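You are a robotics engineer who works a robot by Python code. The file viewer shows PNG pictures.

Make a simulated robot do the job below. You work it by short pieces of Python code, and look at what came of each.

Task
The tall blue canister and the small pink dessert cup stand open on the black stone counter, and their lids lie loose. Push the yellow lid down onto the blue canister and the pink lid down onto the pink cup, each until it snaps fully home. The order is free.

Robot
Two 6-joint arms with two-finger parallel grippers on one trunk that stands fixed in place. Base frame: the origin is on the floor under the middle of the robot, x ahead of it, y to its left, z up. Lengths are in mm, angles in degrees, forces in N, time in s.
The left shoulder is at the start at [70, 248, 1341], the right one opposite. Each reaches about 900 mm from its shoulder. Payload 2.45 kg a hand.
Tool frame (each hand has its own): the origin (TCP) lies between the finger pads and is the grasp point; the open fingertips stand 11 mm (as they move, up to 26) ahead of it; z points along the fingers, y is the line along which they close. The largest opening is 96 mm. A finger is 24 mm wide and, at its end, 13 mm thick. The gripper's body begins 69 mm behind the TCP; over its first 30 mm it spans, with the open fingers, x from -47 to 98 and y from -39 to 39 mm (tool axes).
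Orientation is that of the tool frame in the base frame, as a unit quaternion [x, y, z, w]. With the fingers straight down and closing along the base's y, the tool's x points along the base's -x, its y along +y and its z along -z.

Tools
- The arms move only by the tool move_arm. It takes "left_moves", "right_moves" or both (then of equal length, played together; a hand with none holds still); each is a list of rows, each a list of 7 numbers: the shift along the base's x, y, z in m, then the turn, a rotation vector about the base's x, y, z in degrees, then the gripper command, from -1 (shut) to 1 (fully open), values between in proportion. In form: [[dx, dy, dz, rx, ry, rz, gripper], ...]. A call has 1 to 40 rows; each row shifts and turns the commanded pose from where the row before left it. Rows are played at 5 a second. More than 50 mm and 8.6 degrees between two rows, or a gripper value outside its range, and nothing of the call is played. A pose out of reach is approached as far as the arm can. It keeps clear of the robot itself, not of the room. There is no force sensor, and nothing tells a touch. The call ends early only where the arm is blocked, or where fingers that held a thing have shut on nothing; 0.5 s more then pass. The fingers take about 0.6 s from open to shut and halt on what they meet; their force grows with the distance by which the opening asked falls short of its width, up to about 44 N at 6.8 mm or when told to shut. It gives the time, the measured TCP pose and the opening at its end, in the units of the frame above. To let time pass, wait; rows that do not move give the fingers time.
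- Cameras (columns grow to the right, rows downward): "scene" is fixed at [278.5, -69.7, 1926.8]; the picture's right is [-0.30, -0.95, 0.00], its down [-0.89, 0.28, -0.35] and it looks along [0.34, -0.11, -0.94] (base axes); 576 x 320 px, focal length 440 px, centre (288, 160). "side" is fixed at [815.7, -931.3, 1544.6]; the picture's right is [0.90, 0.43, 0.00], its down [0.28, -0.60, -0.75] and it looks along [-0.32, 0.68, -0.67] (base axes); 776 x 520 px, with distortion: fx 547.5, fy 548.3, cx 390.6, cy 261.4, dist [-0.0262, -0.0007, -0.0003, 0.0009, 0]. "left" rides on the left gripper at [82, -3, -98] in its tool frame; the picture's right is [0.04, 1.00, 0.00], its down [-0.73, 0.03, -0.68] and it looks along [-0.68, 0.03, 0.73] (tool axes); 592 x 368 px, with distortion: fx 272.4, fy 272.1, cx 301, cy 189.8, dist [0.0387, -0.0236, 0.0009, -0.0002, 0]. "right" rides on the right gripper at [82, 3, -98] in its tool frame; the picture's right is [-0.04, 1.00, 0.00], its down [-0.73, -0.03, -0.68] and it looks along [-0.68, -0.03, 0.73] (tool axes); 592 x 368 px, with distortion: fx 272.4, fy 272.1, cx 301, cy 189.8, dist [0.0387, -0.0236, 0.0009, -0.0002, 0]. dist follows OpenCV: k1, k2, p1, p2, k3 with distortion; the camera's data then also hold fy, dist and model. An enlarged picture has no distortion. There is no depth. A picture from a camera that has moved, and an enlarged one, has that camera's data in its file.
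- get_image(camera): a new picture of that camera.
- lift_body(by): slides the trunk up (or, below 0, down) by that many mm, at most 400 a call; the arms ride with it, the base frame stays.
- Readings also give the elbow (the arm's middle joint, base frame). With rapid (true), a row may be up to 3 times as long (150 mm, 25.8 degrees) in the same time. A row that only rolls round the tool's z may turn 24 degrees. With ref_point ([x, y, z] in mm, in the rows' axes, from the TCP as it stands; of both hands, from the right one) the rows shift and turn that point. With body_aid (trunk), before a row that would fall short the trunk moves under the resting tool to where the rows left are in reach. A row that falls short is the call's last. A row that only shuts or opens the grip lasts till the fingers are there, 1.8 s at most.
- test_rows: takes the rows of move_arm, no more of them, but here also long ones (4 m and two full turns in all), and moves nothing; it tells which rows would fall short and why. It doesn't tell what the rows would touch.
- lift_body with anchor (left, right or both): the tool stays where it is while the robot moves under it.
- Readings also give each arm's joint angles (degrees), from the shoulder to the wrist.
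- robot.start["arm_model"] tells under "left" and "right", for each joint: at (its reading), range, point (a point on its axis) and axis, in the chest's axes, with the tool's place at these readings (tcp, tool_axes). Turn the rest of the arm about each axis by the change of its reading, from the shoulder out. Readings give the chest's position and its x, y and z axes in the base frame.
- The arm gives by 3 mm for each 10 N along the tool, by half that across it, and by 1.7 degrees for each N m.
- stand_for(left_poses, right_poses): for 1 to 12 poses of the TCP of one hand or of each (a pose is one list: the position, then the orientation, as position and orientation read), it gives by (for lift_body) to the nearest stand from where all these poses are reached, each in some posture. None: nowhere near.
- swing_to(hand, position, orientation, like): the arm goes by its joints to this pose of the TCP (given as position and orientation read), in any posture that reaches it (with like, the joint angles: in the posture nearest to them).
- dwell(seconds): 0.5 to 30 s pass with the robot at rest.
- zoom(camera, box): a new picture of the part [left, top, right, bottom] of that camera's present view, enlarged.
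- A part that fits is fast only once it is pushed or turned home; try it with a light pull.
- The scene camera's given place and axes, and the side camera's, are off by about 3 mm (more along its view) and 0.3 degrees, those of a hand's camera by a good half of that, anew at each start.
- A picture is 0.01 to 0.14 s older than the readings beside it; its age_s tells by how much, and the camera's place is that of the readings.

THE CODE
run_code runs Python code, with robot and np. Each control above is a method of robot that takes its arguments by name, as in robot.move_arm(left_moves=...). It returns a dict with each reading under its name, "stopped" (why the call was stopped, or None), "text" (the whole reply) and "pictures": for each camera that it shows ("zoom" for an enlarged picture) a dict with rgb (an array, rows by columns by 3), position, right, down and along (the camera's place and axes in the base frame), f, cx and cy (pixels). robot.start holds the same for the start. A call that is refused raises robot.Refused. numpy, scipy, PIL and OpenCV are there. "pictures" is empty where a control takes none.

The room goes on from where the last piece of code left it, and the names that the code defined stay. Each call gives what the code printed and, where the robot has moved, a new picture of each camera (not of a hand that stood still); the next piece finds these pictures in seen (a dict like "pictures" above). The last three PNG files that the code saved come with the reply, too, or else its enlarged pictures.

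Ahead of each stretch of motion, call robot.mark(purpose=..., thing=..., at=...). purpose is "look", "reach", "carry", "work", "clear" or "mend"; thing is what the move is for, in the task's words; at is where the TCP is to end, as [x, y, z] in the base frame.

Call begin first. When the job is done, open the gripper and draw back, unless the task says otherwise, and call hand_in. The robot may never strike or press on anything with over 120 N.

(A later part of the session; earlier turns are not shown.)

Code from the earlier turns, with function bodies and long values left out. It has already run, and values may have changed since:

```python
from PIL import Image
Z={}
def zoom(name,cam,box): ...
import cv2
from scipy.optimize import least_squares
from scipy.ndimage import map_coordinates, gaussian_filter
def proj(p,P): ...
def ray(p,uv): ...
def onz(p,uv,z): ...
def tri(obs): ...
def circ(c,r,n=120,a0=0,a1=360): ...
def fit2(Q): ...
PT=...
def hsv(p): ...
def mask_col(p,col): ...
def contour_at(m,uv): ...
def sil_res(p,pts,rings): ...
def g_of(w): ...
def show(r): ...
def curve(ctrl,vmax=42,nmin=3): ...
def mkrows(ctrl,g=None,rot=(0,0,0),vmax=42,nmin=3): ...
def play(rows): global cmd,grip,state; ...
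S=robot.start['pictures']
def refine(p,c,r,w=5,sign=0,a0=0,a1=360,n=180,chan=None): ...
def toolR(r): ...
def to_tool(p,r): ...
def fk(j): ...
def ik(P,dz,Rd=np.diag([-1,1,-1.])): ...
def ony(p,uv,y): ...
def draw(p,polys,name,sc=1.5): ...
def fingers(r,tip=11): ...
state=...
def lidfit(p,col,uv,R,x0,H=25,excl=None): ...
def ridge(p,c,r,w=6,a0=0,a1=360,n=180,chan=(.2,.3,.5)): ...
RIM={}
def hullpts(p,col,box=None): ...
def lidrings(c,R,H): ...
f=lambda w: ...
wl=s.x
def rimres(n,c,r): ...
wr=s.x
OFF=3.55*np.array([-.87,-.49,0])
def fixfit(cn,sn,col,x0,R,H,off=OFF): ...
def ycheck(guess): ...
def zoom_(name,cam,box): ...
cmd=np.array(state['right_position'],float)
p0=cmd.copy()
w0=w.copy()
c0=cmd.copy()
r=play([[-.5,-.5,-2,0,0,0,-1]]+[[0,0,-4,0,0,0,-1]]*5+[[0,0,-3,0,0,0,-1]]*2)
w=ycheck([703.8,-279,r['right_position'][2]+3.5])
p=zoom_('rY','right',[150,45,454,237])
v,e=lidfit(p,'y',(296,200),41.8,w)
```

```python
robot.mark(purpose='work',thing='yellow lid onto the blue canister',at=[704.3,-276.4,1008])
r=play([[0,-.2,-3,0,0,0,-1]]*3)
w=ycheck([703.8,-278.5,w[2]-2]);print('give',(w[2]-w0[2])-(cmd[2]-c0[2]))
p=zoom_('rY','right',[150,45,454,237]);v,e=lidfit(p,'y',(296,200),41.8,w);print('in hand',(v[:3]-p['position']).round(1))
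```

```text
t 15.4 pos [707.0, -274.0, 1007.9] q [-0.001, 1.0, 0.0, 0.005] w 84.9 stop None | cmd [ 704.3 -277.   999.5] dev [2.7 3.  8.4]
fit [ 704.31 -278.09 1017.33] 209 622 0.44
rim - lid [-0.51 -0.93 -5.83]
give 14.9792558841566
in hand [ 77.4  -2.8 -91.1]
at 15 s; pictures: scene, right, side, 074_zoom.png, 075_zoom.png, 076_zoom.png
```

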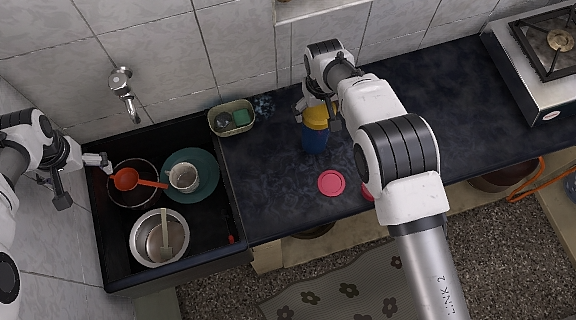

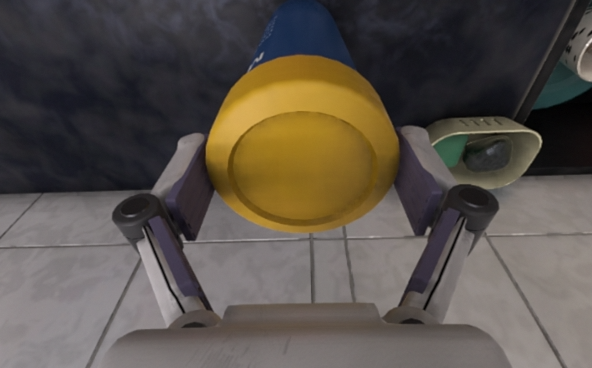

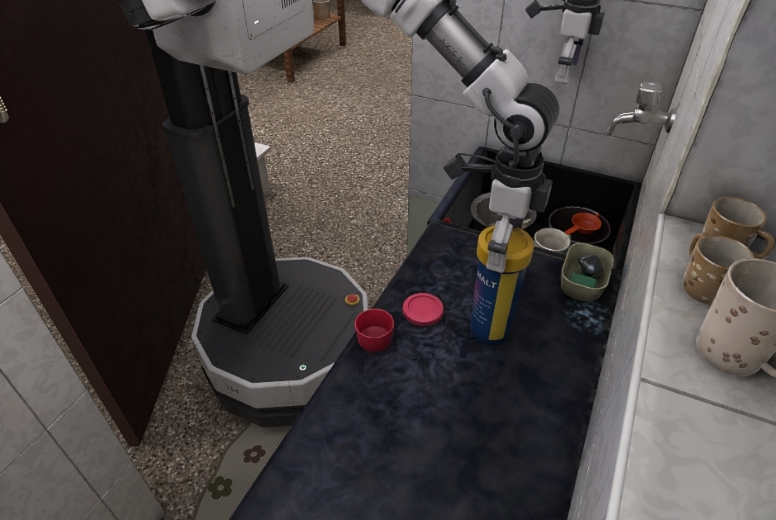

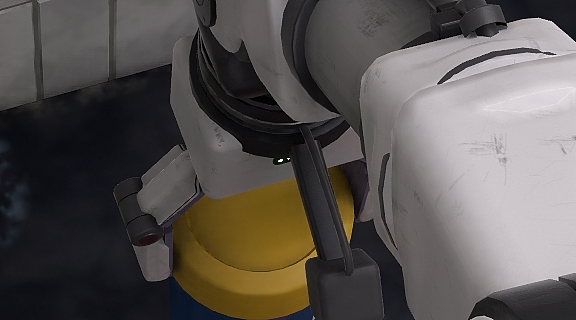

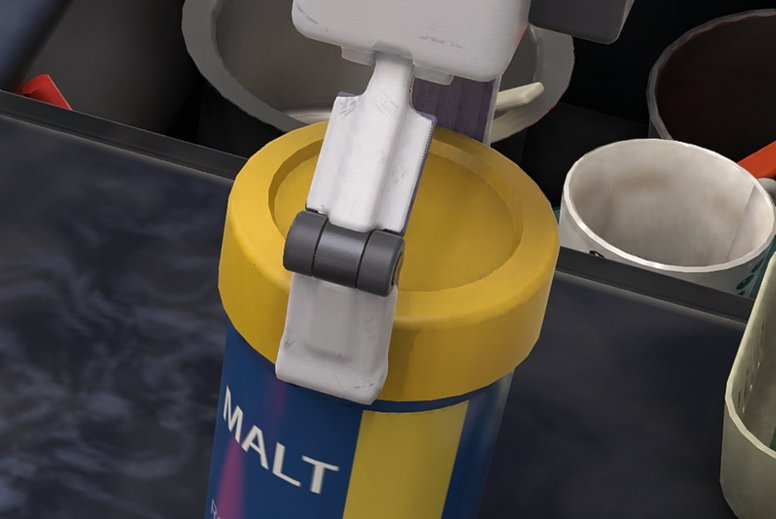

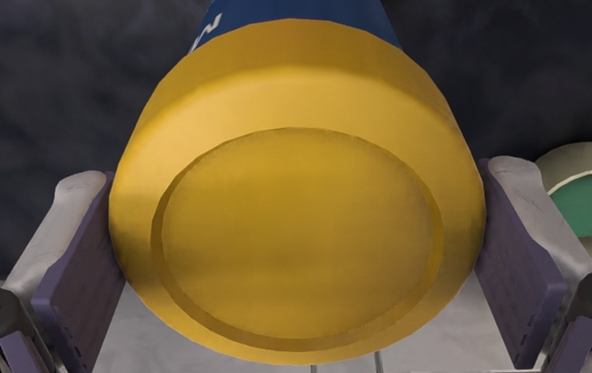

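```python
zoom_('sPress','side',[420,220,600,350])
robot.mark(purpose='work',thing='yellow lid, light pull to check',at=[704.3,-276.6,1014])
r=play([[0,0,5,0,0,0,-1],[0,0,5,0,0,0,-1],[0,0,3,0,0,0,-1],[0,0,2,0,0,0,-1]])
w=ycheck([703.8,-278.5,w[2]+4]);print('give',(w[2]-w0[2])-(cmd[2]-c0[2]))
p=zoom_('rY','right',[150,45,454,237]);v,e=lidfit(p,'y',(296,200),41.8,w);print('in hand',(v[:3]-p['position']).round(1))
zoom_('sPull','side',[420,220,600,350])
Image.fromarray(np.hstack([Z[n]['rgb'][:,200:520] for n in('s_can','sPress','sPull')]).astype(np.uint8)).resize((1440,778),Image.LANCZOS).save('a.png')
Image.fromarray(Z['sY']['rgb'].astype(np.uint8)).save('b.png')
```

```text
t 16.7 pos [705.2, -275.0, 1010.3] q [0.0, 1.0, 0.001, 0.002] w 84.9 stop None | cmd [ 704.3 -277.  1014.5] dev [ 0.9  2.  -4.2]
fit [ 703.64 -278.35 1020.16] 207 587 0.38
rim - lid [ 0.16 -0.67 -8.66]
give 2.814535452971427
in hand [ 76.8  -2.5 -91.4]
at 17 s; pictures: scene, side, a.png, b.png
```

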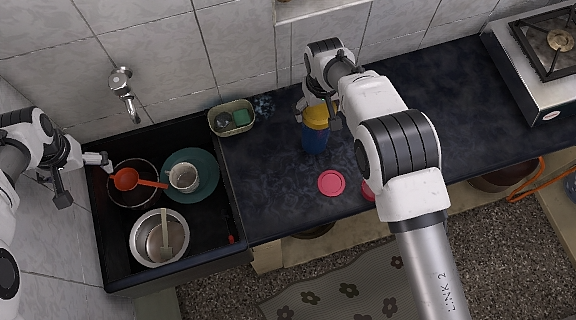

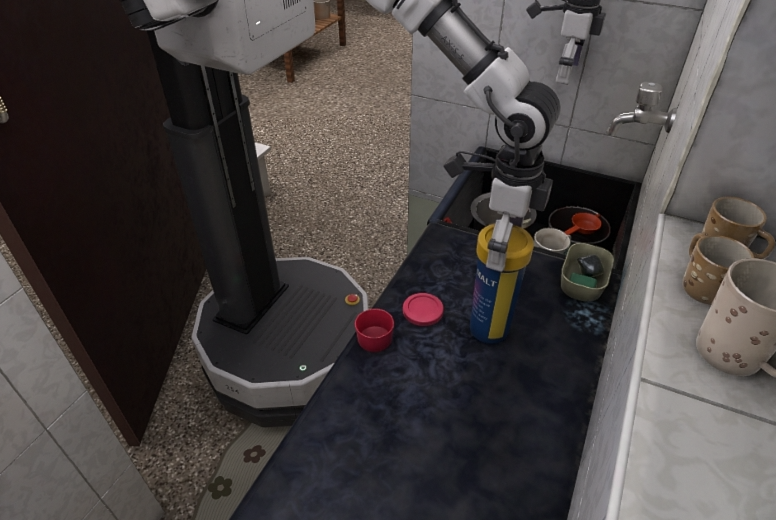

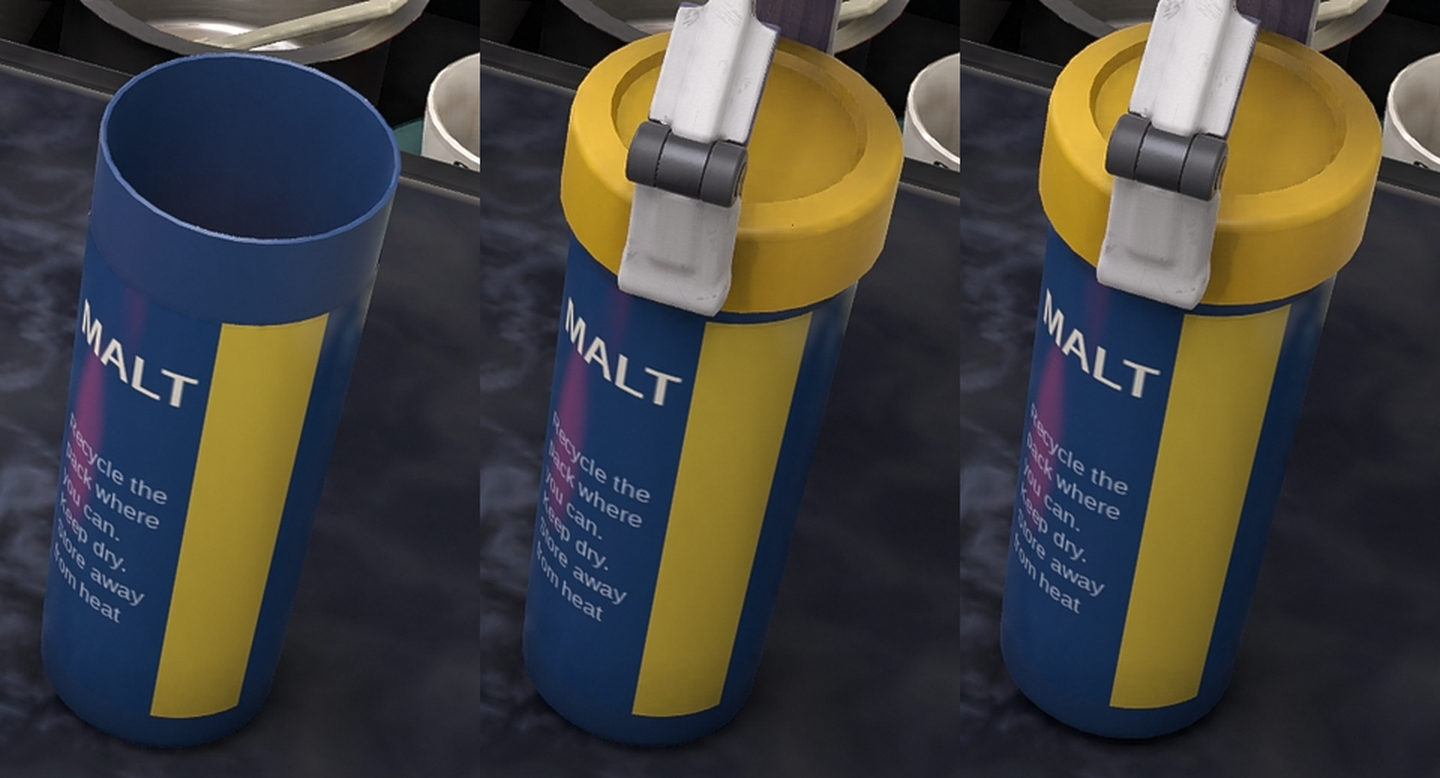

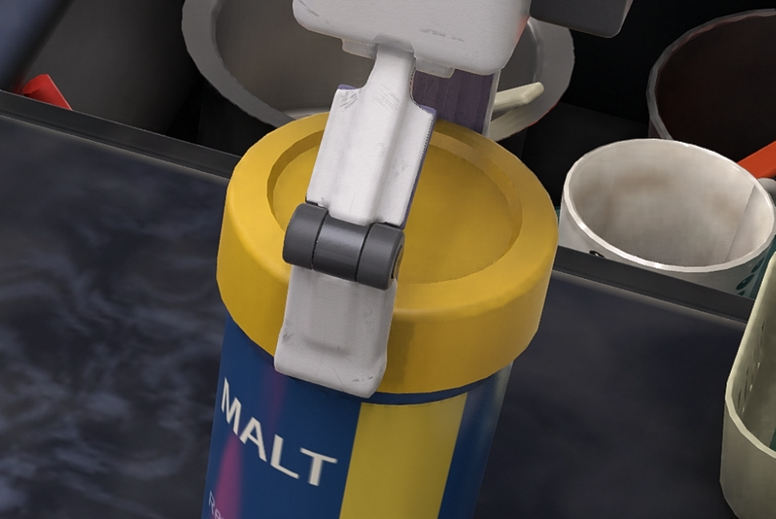

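```python
def zwall(p,uv,c,r,far):
    d=ray(p,uv)[0];o=p['position'];a=d[:2]@d[:2];b=2*d[:2]@(o[:2]-c[:2]);cc=(o[:2]-c[:2])@(o[:2]-c[:2])-r*r
    t=(-b+(1 if far else -1)*np.sqrt(b*b-4*a*cc))/(2*a);return (o+t*d)[2]
v,_=fit2(onz(Z['s_yel'],PT['yel_in']['s_yel'],837.8));print('yellow recess',zwall(Z['s_yel'],(398,103),v,v[2],1)-zwall(Z['s_yel'],(398,118.5),v,v[2],1))
v,_=fit2(onz(Z['s_pink'],PT['pink_in']['s_pink'],825.7));print('pink recess',zwall(Z['s_pink'],(537,99),v,v[2],1)-zwall(Z['s_pink'],(537,110),v,v[2],1))
c=wr[:3]+OFF;print('label top below rim',wr[2]-zwall(Z['s_y9'],(400,414),c,37.6,0))
p=zoom_('t','side',[480,240,540,280]);p=zoom_('t2','side',[395,288,450,330])
```

```text
yellow recess 6.673719975280505
pink recess 4.463717787904102
label top below rim 27.504231501897948
at 17 s; pictures: 085_zoom.png, 086_zoom.png
```

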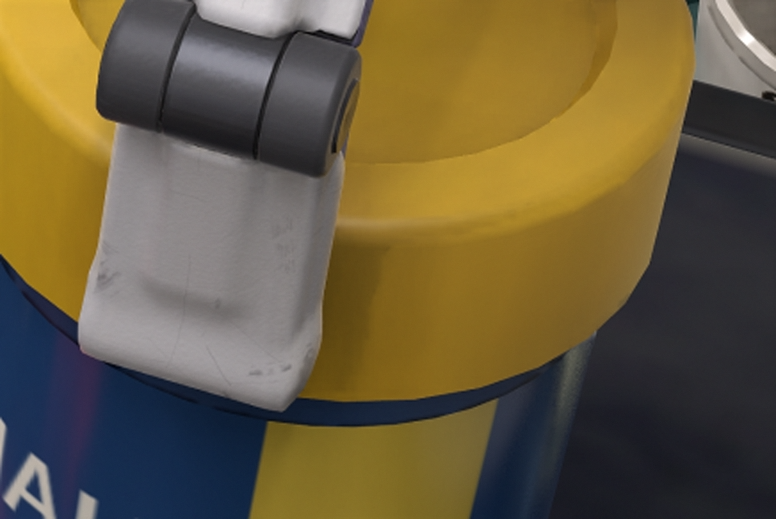

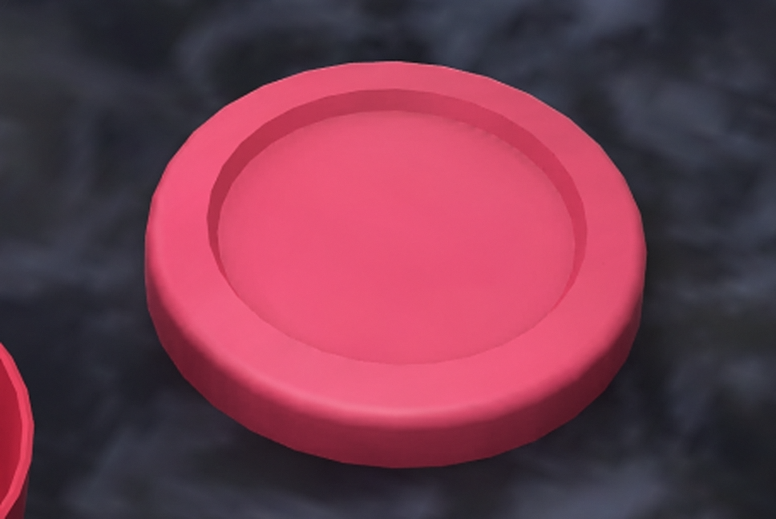

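```python
robot.mark(purpose='work',thing='yellow lid, press fully home',at=[704.3,-276.6,1036])
r=play([[0,0,-2.5,0,0,0,-1],[0,0,-1.7,0,0,0,-1],[0,0,0,0,0,0,1],
        [0,0,10,0,0,0,1],[-.5,0,18,0,0,0,1],[-.5,0,12,0,0,0,0.3],[0,0,0,0,0,0,-1],
        [0,0,-4,0,0,0,-1],[0,0,-4,0,0,0,-1],[0,0,-4,0,0,0,-1]])
w=ycheck([703.8,-278.5,1017.3])
p=zoom_('rY','right',[150,15,454,207]);v,e=lidfit(p,'y',(220,200),41.8,w-[4,-4,2]);print('rel cam',(v[:3]-p['position']).round(1),e)
```

```text
t 20.2 pos [703.1, -274.3, 1037.9] q [0.0, 1.0, 0.001, 0.001] w 0.0 stop None | cmd [ 703.3 -277.  1038.3] dev [-0.2  2.7 -0.4]
fit [ 701.92 -277.81 1016.96] 254 669 0.4
rim - lid [ 1.88 -1.21 -5.47]
rel cam [  75.6   -1.6 -121.1] 0.6916997575488892
at 20 s; pictures: scene, right, side, 088_zoom.png, 089_zoom.png, 090_zoom.png
```

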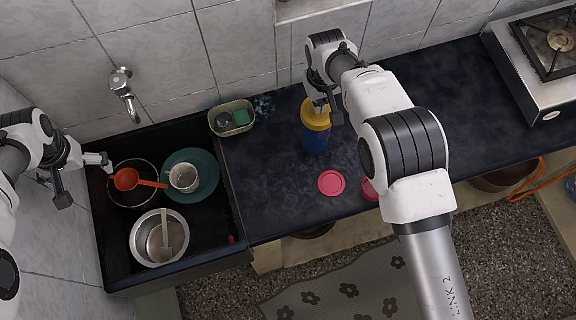

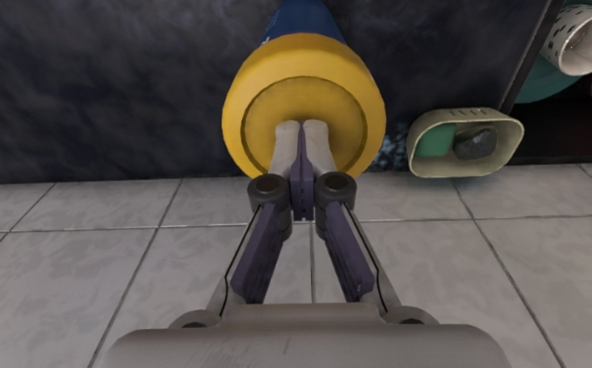

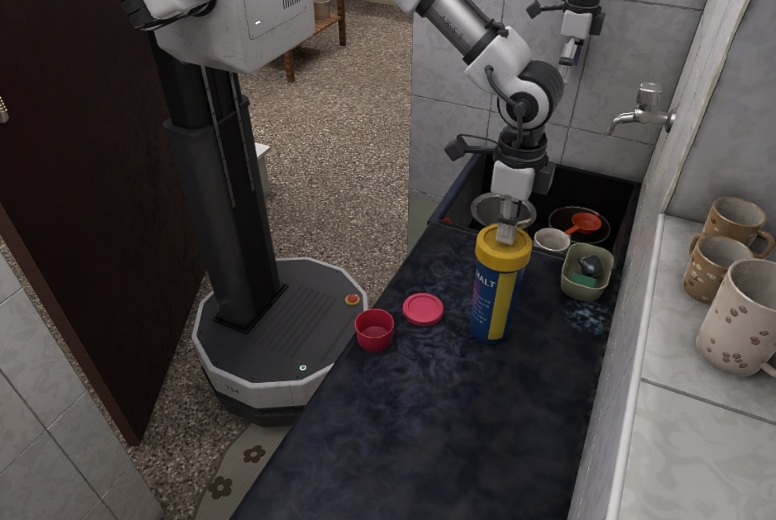

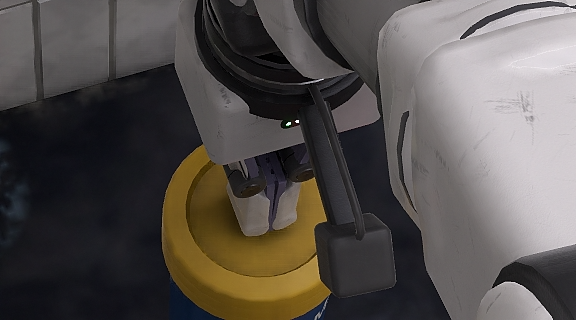

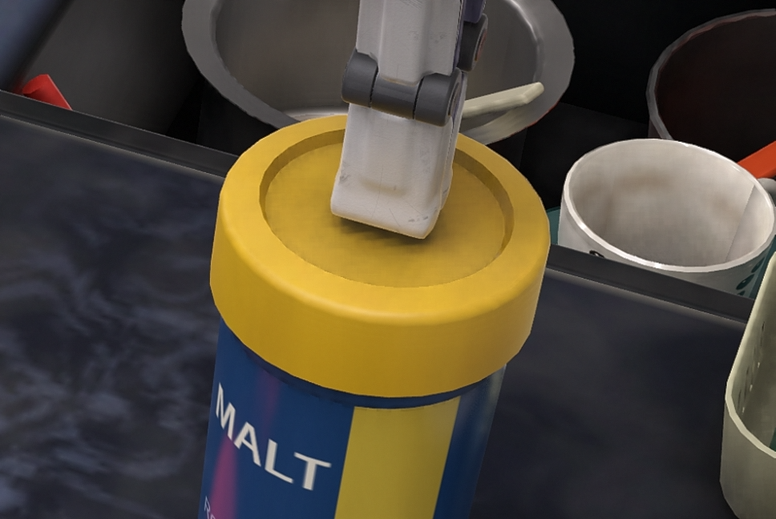

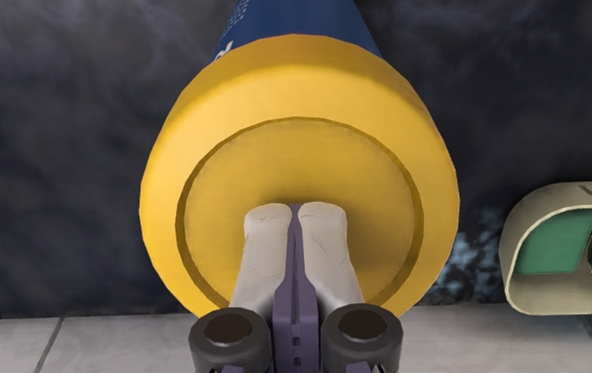

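```python
robot.mark(purpose='work',thing='yellow lid, press fully home',at=[703,-276,1035])
Z['sY_before']=Z['sY']
r=play([[-.3,0,-4.4,0,0,0,-1]]*5)
w=ycheck([702,-278,1016])
p=zoom_('rY','right',[150,15,454,207]);v,e=lidfit(p,'y',(220,200),41.8,w-[4,-4,2]);print('rel cam',(v[:3]-p['position']).round(1),e)
```

```text
t 21.4 pos [703.4, -274.0, 1037.4] q [0.0, 1.0, -0.002, 0.007] w 0.0 stop None | cmd [ 701.8 -277.  1016.3] dev [ 1.6  3.  21.1]
fit [ 702.25 -277.61 1016.83] 253 671 0.39
rim - lid [ 1.55 -1.41 -5.33]
rel cam [  76.8   -2.2 -119.9] 0.6879985799554902
at 21 s; pictures: scene, side, 093_zoom.png, 094_zoom.png, 095_zoom.png
```

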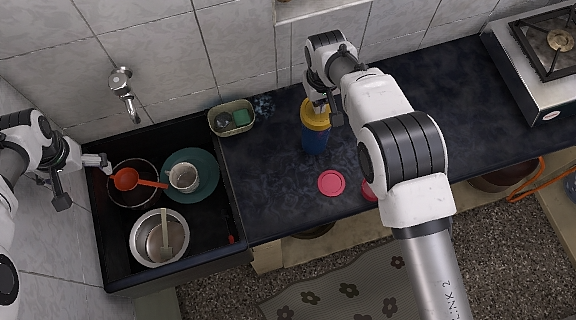

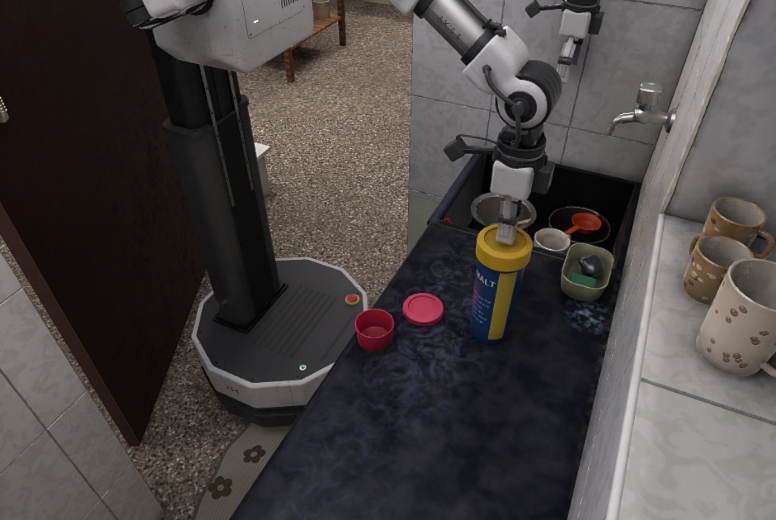

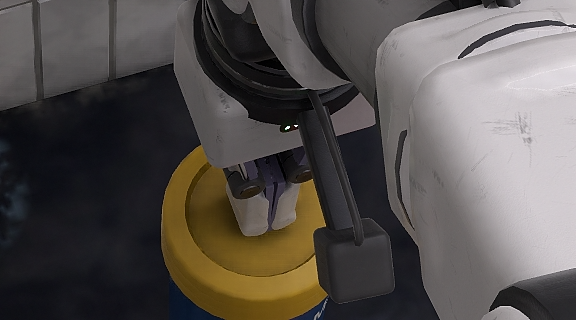

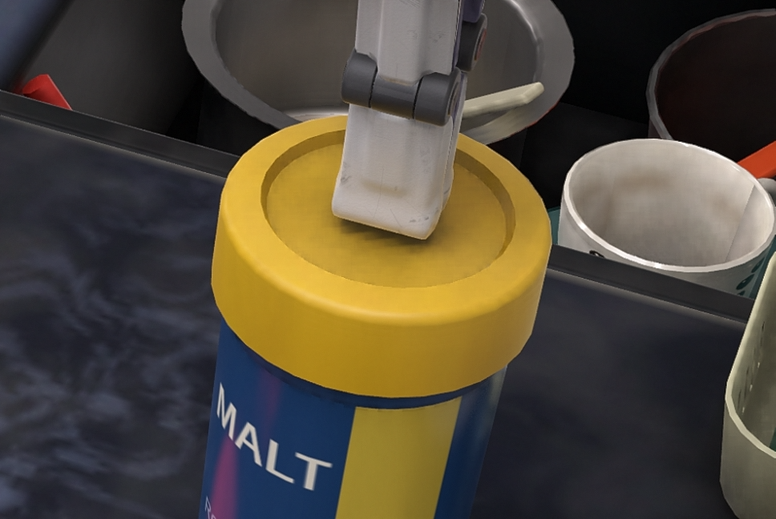

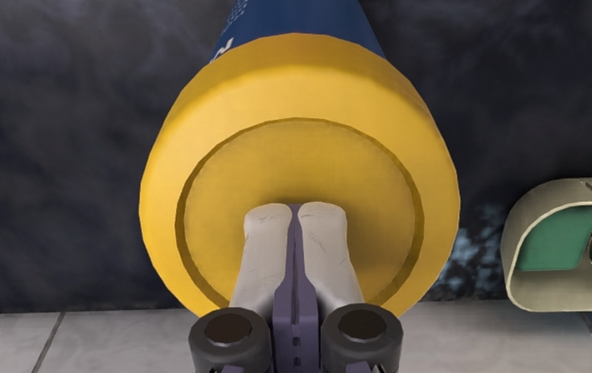

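```python
ctrl=[[704,-277,1075],[700,-277,1085],[560,-282,1110],[565,-284,1040],[579,-284,872]]
P,u=curve([cmd]+ctrl,46)
for x in P: print(x.round(0),'tip over lid',round(x[2]-26-1017),'finger side gap',round(660-x[0]-14),'body over',round(x[2]+69-1017),'body side',round(660-x[0]-47))
rows=mkrows(ctrl,vmax=46)
for i,x in enumerate(rows): x[6]=-1 if i<4 else g_of(88)
print(robot.test_rows(right_moves=[[x[0]/1000,x[1]/1000,x[2]/1000]+x[3:] for x in rows])['text'])
ok=all(max(x[2]-26-1017,660-x[0]-14)>8 and max(x[2]+69-1017,660-x[0]-47)>20 for x in P if x[0]<695)
if ok:
    robot.mark(purpose='reach',thing='pink lid',at=[579,-281,834])
    r=play(rows)
    p=zoom_('rP','right',[190,25,430,185]);v,e=lidfit(p,'p',(296,200),36.8,(577,-282,825),11);print(v.round(1),'rel cam',(v[:3]-p['position']).round(1),e)
    zoom_('sP','side',[340,250,480,360])
```

```text
[ 702. -277. 1016.] tip over lid -27 finger side gap -56 body over 68 body side -89
[ 702. -277. 1023.] tip over lid -20 finger side gap -56 body over 75 body side -89
[ 701. -277. 1042.] tip over lid -1 finger side gap -55 body over 94 body side -88
[ 688. -278. 1066.] tip over lid 23 finger side gap -42 body over 118 body side -75
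[ 656. -279. 1077.] tip over lid 34 finger side gap -10 body over 129 body side -43
[ 617. -281. 1070.] tip over lid 27 finger side gap 29 body over 122 body side -4
[ 588. -282. 1040.] tip over lid -3 finger side gap 58 body over 92 body side 25
[ 576. -283. 1000.] tip over lid -43 finger side gap 70 body over 52 body side 37
[ 574. -284.  960.] tip over lid -83 finger side gap 72 body over 12 body side 39
[ 575. -284.  925.] tip over lid -118 finger side gap 71 body over -23 body side 38
[ 577. -284.  897.] tip over lid -146 finger side gap 69 body over -51 body side 36
[ 578. -284.  879.] tip over lid -164 finger side gap 68 body over -69 body side 35
[ 579. -284.  872.] tip over lid -171 finger side gap 67 body over -76 body side 34
every row is in reach
t 24.2 pos [579.9, -281.5, 868.4] q [-0.001, 1.0, -0.002, -0.002] w 88.0 stop None | cmd [ 579. -284.  872.] dev [ 0.9  2.5 -3.6]
[ 576.  -278.7  820.2   10.5] rel cam [  77.    -1.4 -148. ] 0.26411963941122707
at 24 s; pictures: scene, right, side, 099_zoom.png, 100_zoom.png
```

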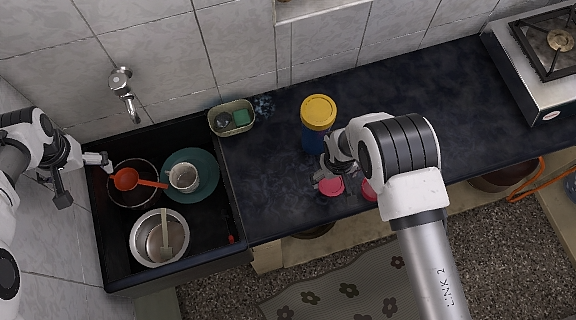

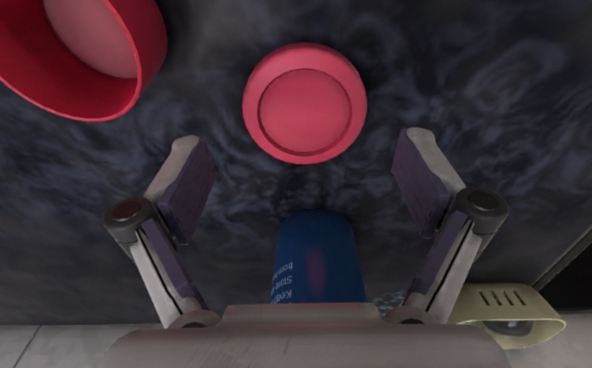

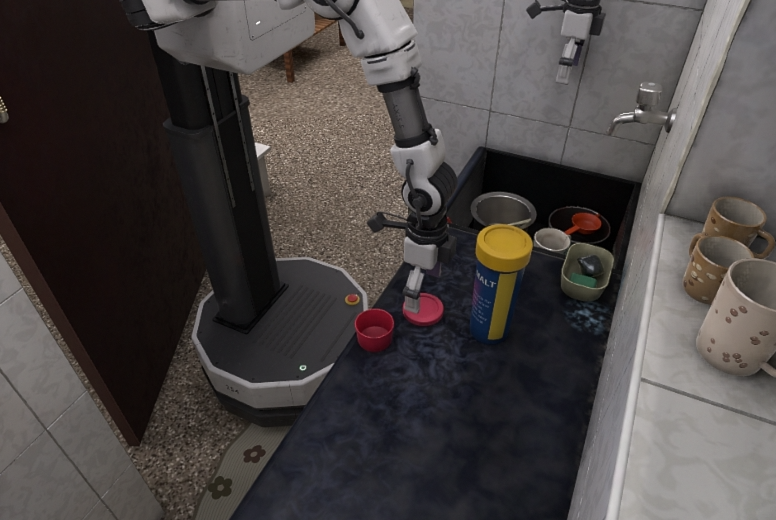

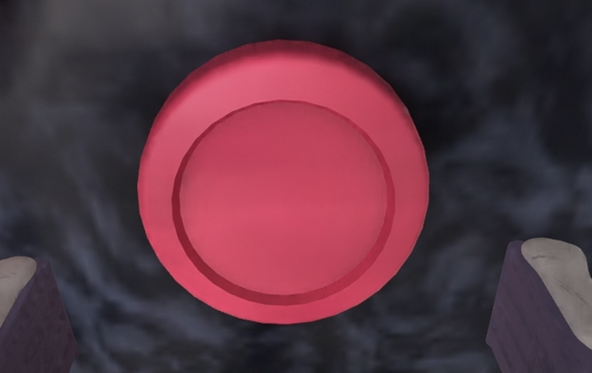

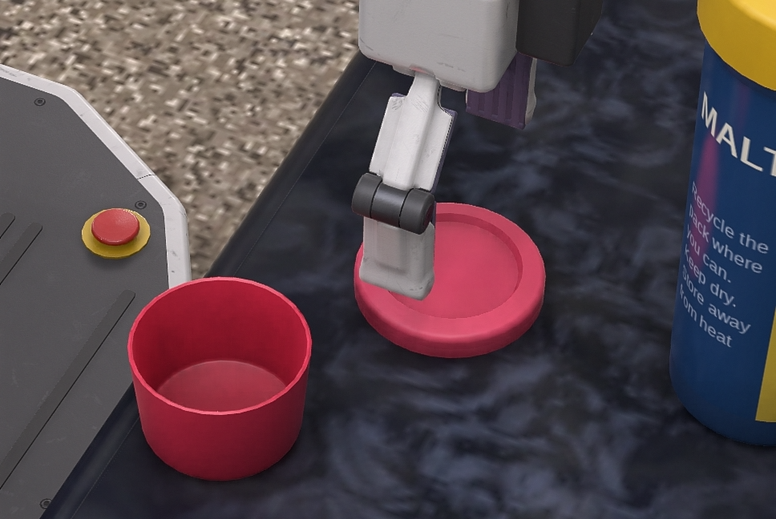

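```python
robot.mark(purpose='reach',thing='pink lid',at=[579.4,-280.2,829])
T=cmd+[-.5,1.3,-40.3]
r=play(mkrows([T],vmax=16))
p=zoom_('rP','right',[150,45,454,237]);v,e=lidfit(p,'p',(296,180),36.8,(577,-280,821),11);rel=v[:3]-p['position'];print(v.round(1),'rel cam',rel.round(1),e)
if abs(rel[2]+107.7)<1.6 and abs(rel[0]-77.6)<3:
    r=play([[0,0,0,0,0,0,-1]])
    p=zoom_('rP2','right',[150,45,454,237]);v,e=lidfit(p,'p',(296,180),36.8,(577,-280,821),11);rel=v[:3]-p['position'];print(v.round(1),'rel cam',rel.round(1),e)
zoom_('sP','side',[345,270,475,357]);
```

```text
t 25.4 pos [580.0, -278.8, 829.9] q [0.0, 1.0, -0.002, -0.001] w 88.0 stop None | cmd [ 578.5 -282.7  831.7] dev [ 1.5  3.9 -1.8]
[ 575.5 -279.2  820.9   11.3] rel cam [  76.7   -3.1 -107.5] 0.39654313075527625
t 26.5 pos [579.6, -279.0, 830.3] q [-0.001, 1.0, -0.001, -0.002] w 73.7 stop None | cmd [ 578.5 -282.7  831.7] dev [ 1.1  3.7 -1.4]
[ 574.8 -278.7  820.8   11. ] rel cam [  76.    -2.4 -108.1] 0.4099878234682768
at 27 s; pictures: scene, right, side, 103_zoom.png, 105_zoom.png, 106_zoom.png
```

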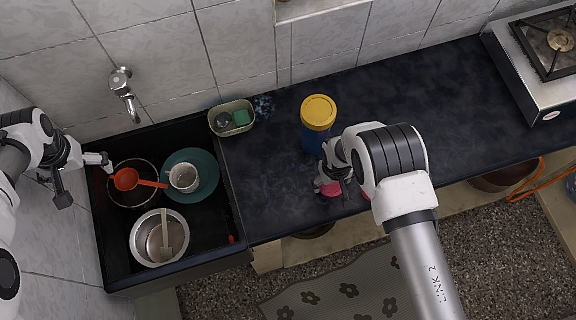

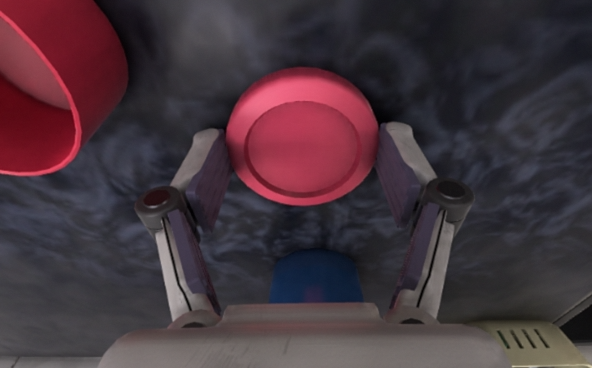

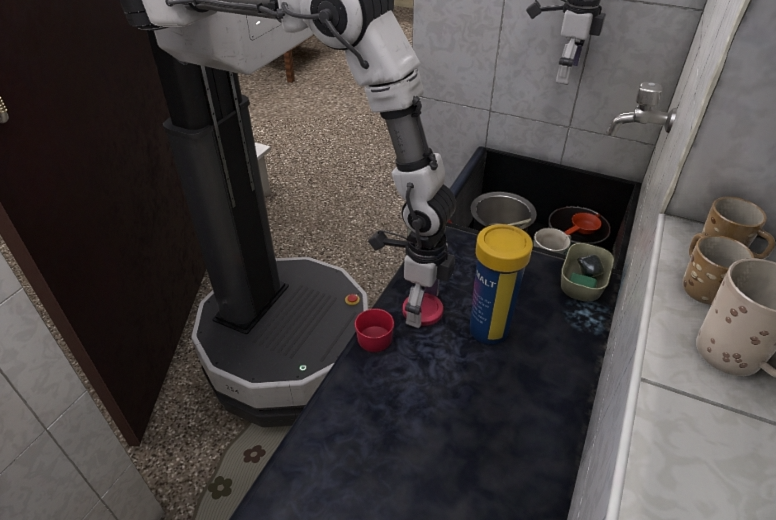

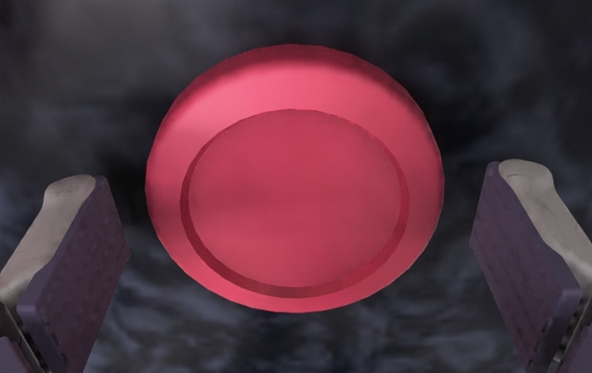

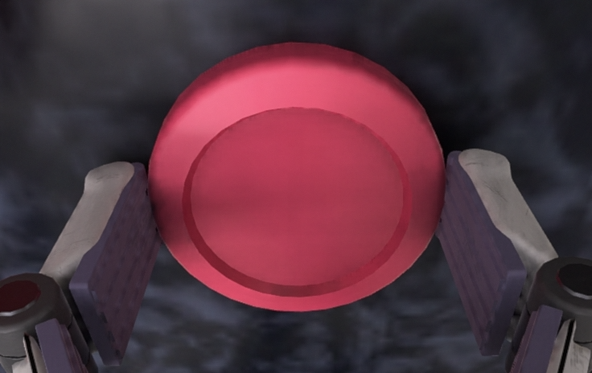

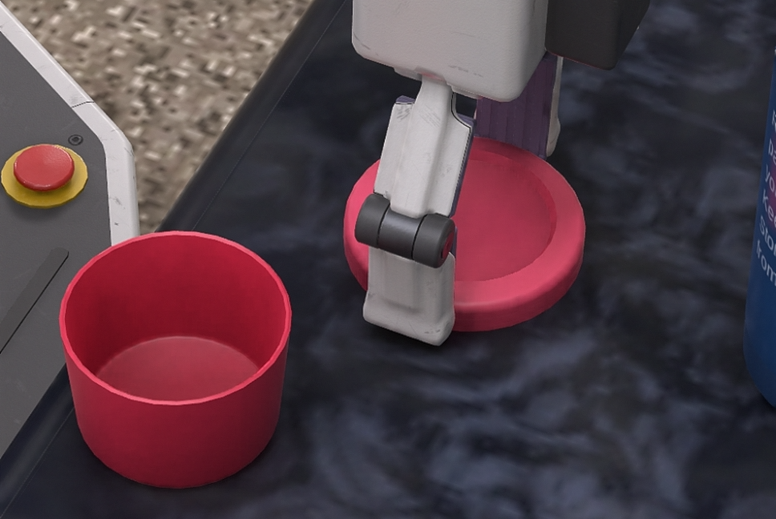

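```python
for n in('s_pink','c_pink'):
    p=Z[n];v,e=fit2(onz(p,PT['cup'][n],853));RIM[n]=ridge(p,(v[0],v[1],853),v[2]-.4,4,chan=(.6,.2,.2))
dirn=np.cross(np.array([528,-382,853])-S['scene']['position'],np.array([528,-382,853])-S['side']['position']);dirn/=np.linalg.norm(dirn)
s=least_squares(lambda w:np.r_[rimres('c_pink',w[:3],w[3]),rimres('s_pink',w[:3]+w[4]*np.array([-.87,-.49,0]),w[3])],[529,-382,853,32.5,3],loss='cauchy',f_scale=.3);cr=s.x;print('cup rim',cr.round(2),np.median(abs(s.fun)))
A=contour_at(mask_col(Z['c_pink'],'p'),(160,150));B=contour_at(mask_col(Z['s_pink'],'p'),(540,170))
f=lambda w:np.r_[sil_res(Z['c_pink'],A,lidrings(w,w[3],w[4])),sil_res(Z['s_pink'],B,lidrings(w[:3]+w[5]*np.array([-.87,-.49,0]),w[3],w[4]))]
s=least_squares(f,[579,-284,825.7,36.8,11,3],loss='cauchy');pl=s.x;print('pink lid',pl.round(2))
D=cr[:3]-pl[:3];print('rim - lid top',D.round(2))
T=cmd+[D[0]+.3,D[1]-.4,D[2]+pl[4]+7]
ctrl=[cmd+[0,0,60],cmd+[-5,-10,75],T+[0,0,22],T]
P,u=curve([cmd]+ctrl,32);print((P-cmd).round(0).tolist())
robot.mark(purpose='carry',thing='pink lid',at=(T+[1,3.5,-8]).round(1).tolist())
cg=cmd.copy()
r=play(mkrows(ctrl,vmax=32))
p=zoom_('rP','right',[140,0,470,215]);zoom_('sP','side',[320,275,440,355]);zoom_('cP','scene',[325,157,421,211]);
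```

```text
cup rim [ 529.47 -381.89  854.8    32.04    2.81] 0.09667339342370873
pink lid [ 579.17 -284.36  823.71   36.94   10.6     3.14]
rim - lid top [-49.7  -97.52  31.09]
[[0.0, 0.0, 0.0], [-0.0, -0.0, 7.0], [-1.0, -1.0, 25.0], [-5.0, -10.0, 49.0], [-16.0, -32.0, 63.0], [-29.0, -58.0, 66.0], [-41.0, -81.0, 62.0], [-48.0, -95.0, 55.0], [-49.0, -98.0, 49.0]]
t 28.8 pos [529.5, -379.7, 878.0] q [-0.001, 1.0, 0.0, -0.001] w 73.7 stop None | cmd [ 529.1 -380.6  880.4] dev [ 0.4  0.9 -2.4]
at 29 s; pictures: scene, right, side, 109_zoom.png, 110_zoom.png, 111_zoom.png
```

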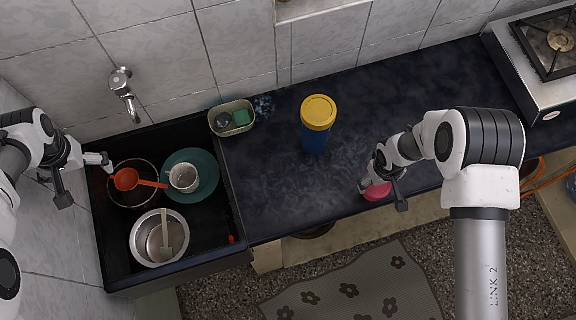

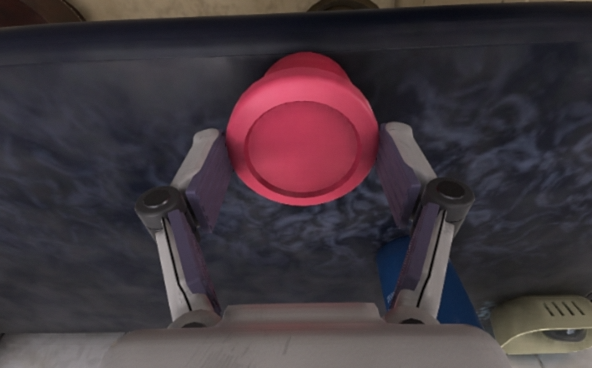

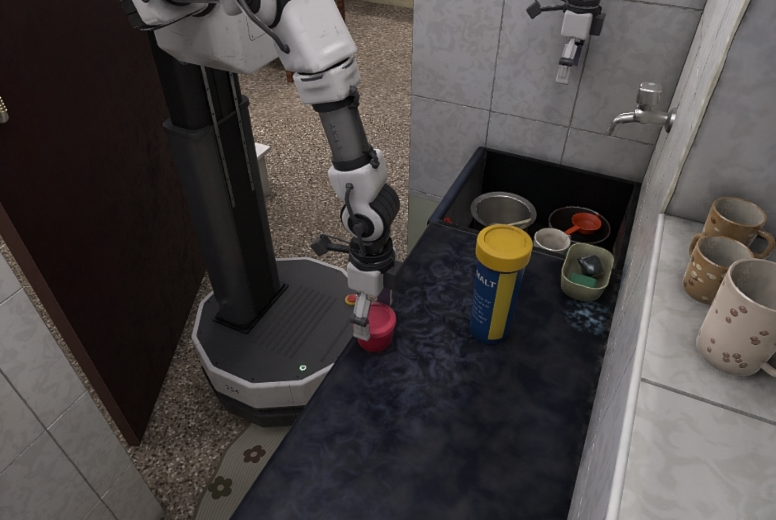

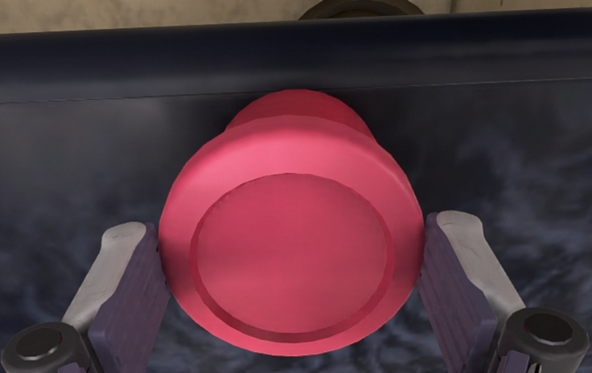

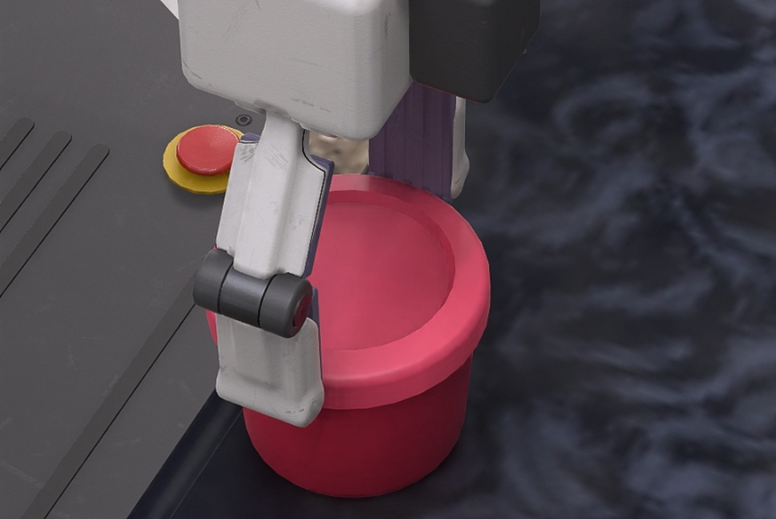

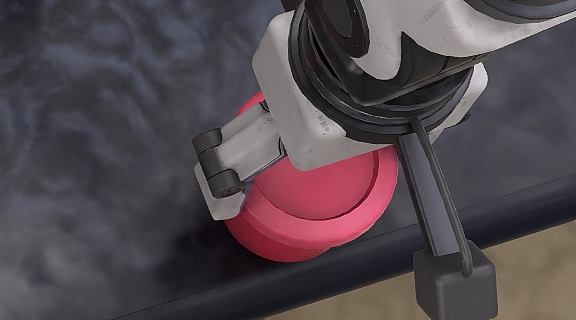

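```python
_mc=mask_col
def mask_col(p,col):
    if col=='pl':
        im=gaussian_filter(p['rgb'].astype(float),(.7,.7,0))
        return cv2.morphologyEx((_mc(p,'p')&(im[...,1]/np.maximum(im[...,0],1)>0.235)).astype(np.uint8),cv2.MORPH_OPEN,np.ones((4,4),np.uint8),anchor=(-1,-1))>0 if False else cv2.morphologyEx((_mc(p,'p')&(im[...,1]/np.maximum(im[...,0],1)>0.235)).astype(np.uint8),cv2.MORPH_OPEN,np.ones((5,5),np.uint8))>0
    return _mc(p,col)
OFF2=2.9*np.array([-.87,-.49,0])
def pcheck(guess,save=True):
    w=fixfit('cP','sP','pl',guess,36.9,10.6,OFF2);print('rim - lid',(cr[:3]-w).round(2))
    if save:
        draw(Z['sP'],[(circ(c,r),(0,255,0)) for c,r in lidrings(w+OFF2,36.9,10.6)]+[(circ(cr[:3]+OFF2,32),(255,255,0)),(circ(w+OFF2,27.75),(0,255,255))],'a.png')
        draw(Z['cP'],[(circ(c,r),(0,255,0)) for c,r in lidrings(w,36.9,10.6)]+[(circ(cr[:3],32),(255,255,0)),(circ(w,27.75),(0,255,255))],'b.png',2)
    return w
wp=pcheck(pl[:3]+cmd-cg)
p=Z['rP'];C=contour_at(_mc(p,'p'),(290,250))
L=C[(C[:,1]>150)&(np.abs(C[:,0]-292)<128)];Bc=C[(C[:,1]<125)]
s=least_squares(lambda w:sil_res(p,L,lidrings(w,36.8,10.8)),[525,-379,869],loss='cauchy');hl=s.x;print('hand lid',hl.round(1),(hl-p['position']).round(1))
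zb=hl[2]-(wp[2]-813.1)
s=least_squares(lambda w:sil_res(p,Bc,[((w[0],w[1],zb+41.7),32.6),((w[0],w[1],zb+1),29.8)]),[525,-379],loss='cauchy');print('hand cup',s.x.round(1),'cup-lid',(s.x-hl[:2]).round(2))
```

```text
fit [ 529.39 -383.61  870.9 ] 164 377 0.45
rim - lid [  0.08   1.73 -16.1 ]
hand lid [ 525.8 -379.3  868.4] [  75.9   -2.  -107.5]
hand cup [ 526.4 -377.2] cup-lid [0.62 2.18]
at 29 s; pictures: a.png, b.png
```

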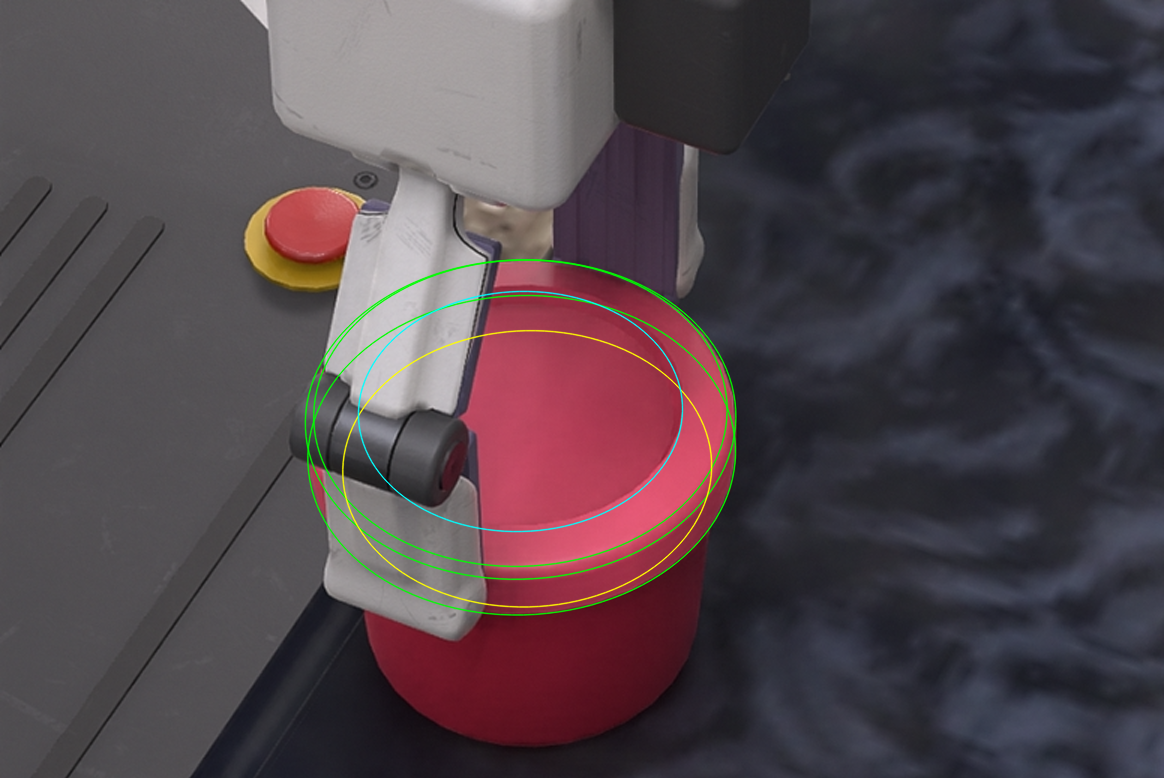

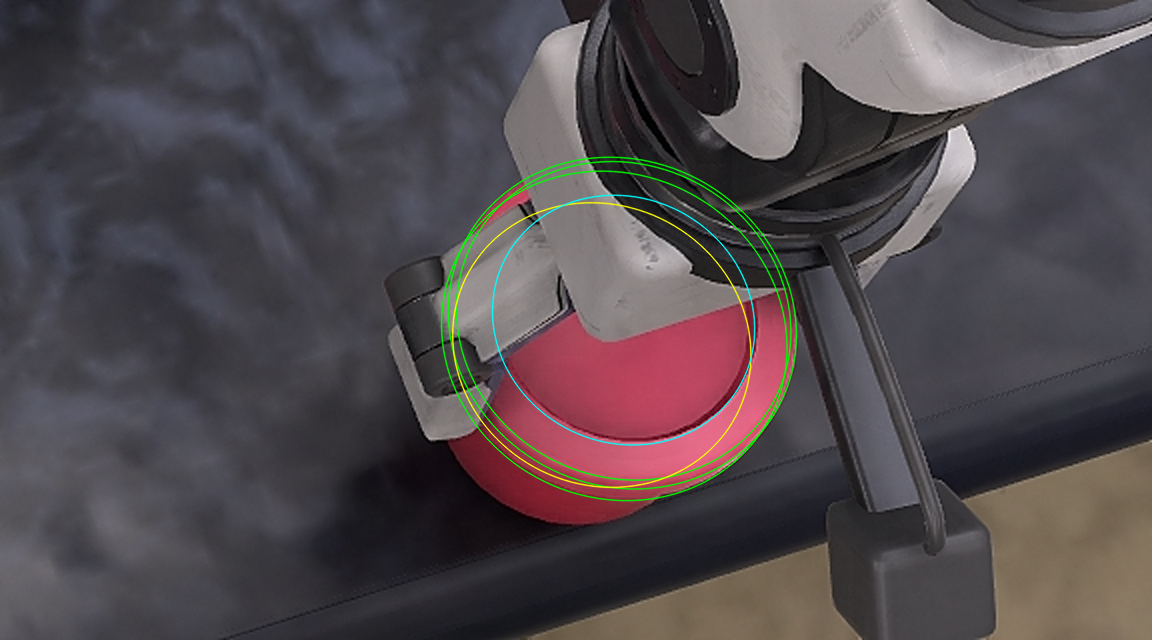

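```python
def pshots():
    zoom_('rP','right',[140,0,470,215]);zoom_('cP','scene',[325,157,421,211]);zoom_('sP','side',[320,275,440,355])
    p=Z['rP'];C=contour_at(_mc(p,'p'),(200,250));L=C[(C[:,1]>150)&(np.abs(C[:,0]-292)<128)]
    s=least_squares(lambda w:sil_res(p,L,lidrings(w,36.8,10.8)),p['position']+[76,-2,-107],loss='cauchy');print('lid rel cam',(s.x-p['position']).round(1))
robot.mark(purpose='work',thing='pink lid onto the pink cup',at=[529.8,-377.8,866])
wp0=wp.copy();c0=cmd.copy()
r=play([[.3,1.7,-1.5,0,0,0,-1],[0,.1,-2,0,0,0,-1]]+[[0,0,-3.1,0,0,0,-1]]*5)
pshots();wp=pcheck([cr[0],cr[1],r['right_position'][2]-7],False);print('give',(wp[2]-wp0[2])-(cmd[2]-c0[2]))
```

```text
t 30.5 pos [531.0, -376.0, 869.1] q [-0.001, 1.0, -0.01, 0.0] w 73.7 stop None | cmd [ 529.4 -378.8  861.4] dev [1.6 2.8 7.7]
lid rel cam [  76.1   -4.8 -108.1]
fit [ 529.99 -378.56  860.36] 107 315 0.61
rim - lid [-0.52 -3.33 -5.57]
give 8.461960517248713
at 30 s; pictures: scene, right, side, 114_zoom.png, 115_zoom.png, 116_zoom.png
```

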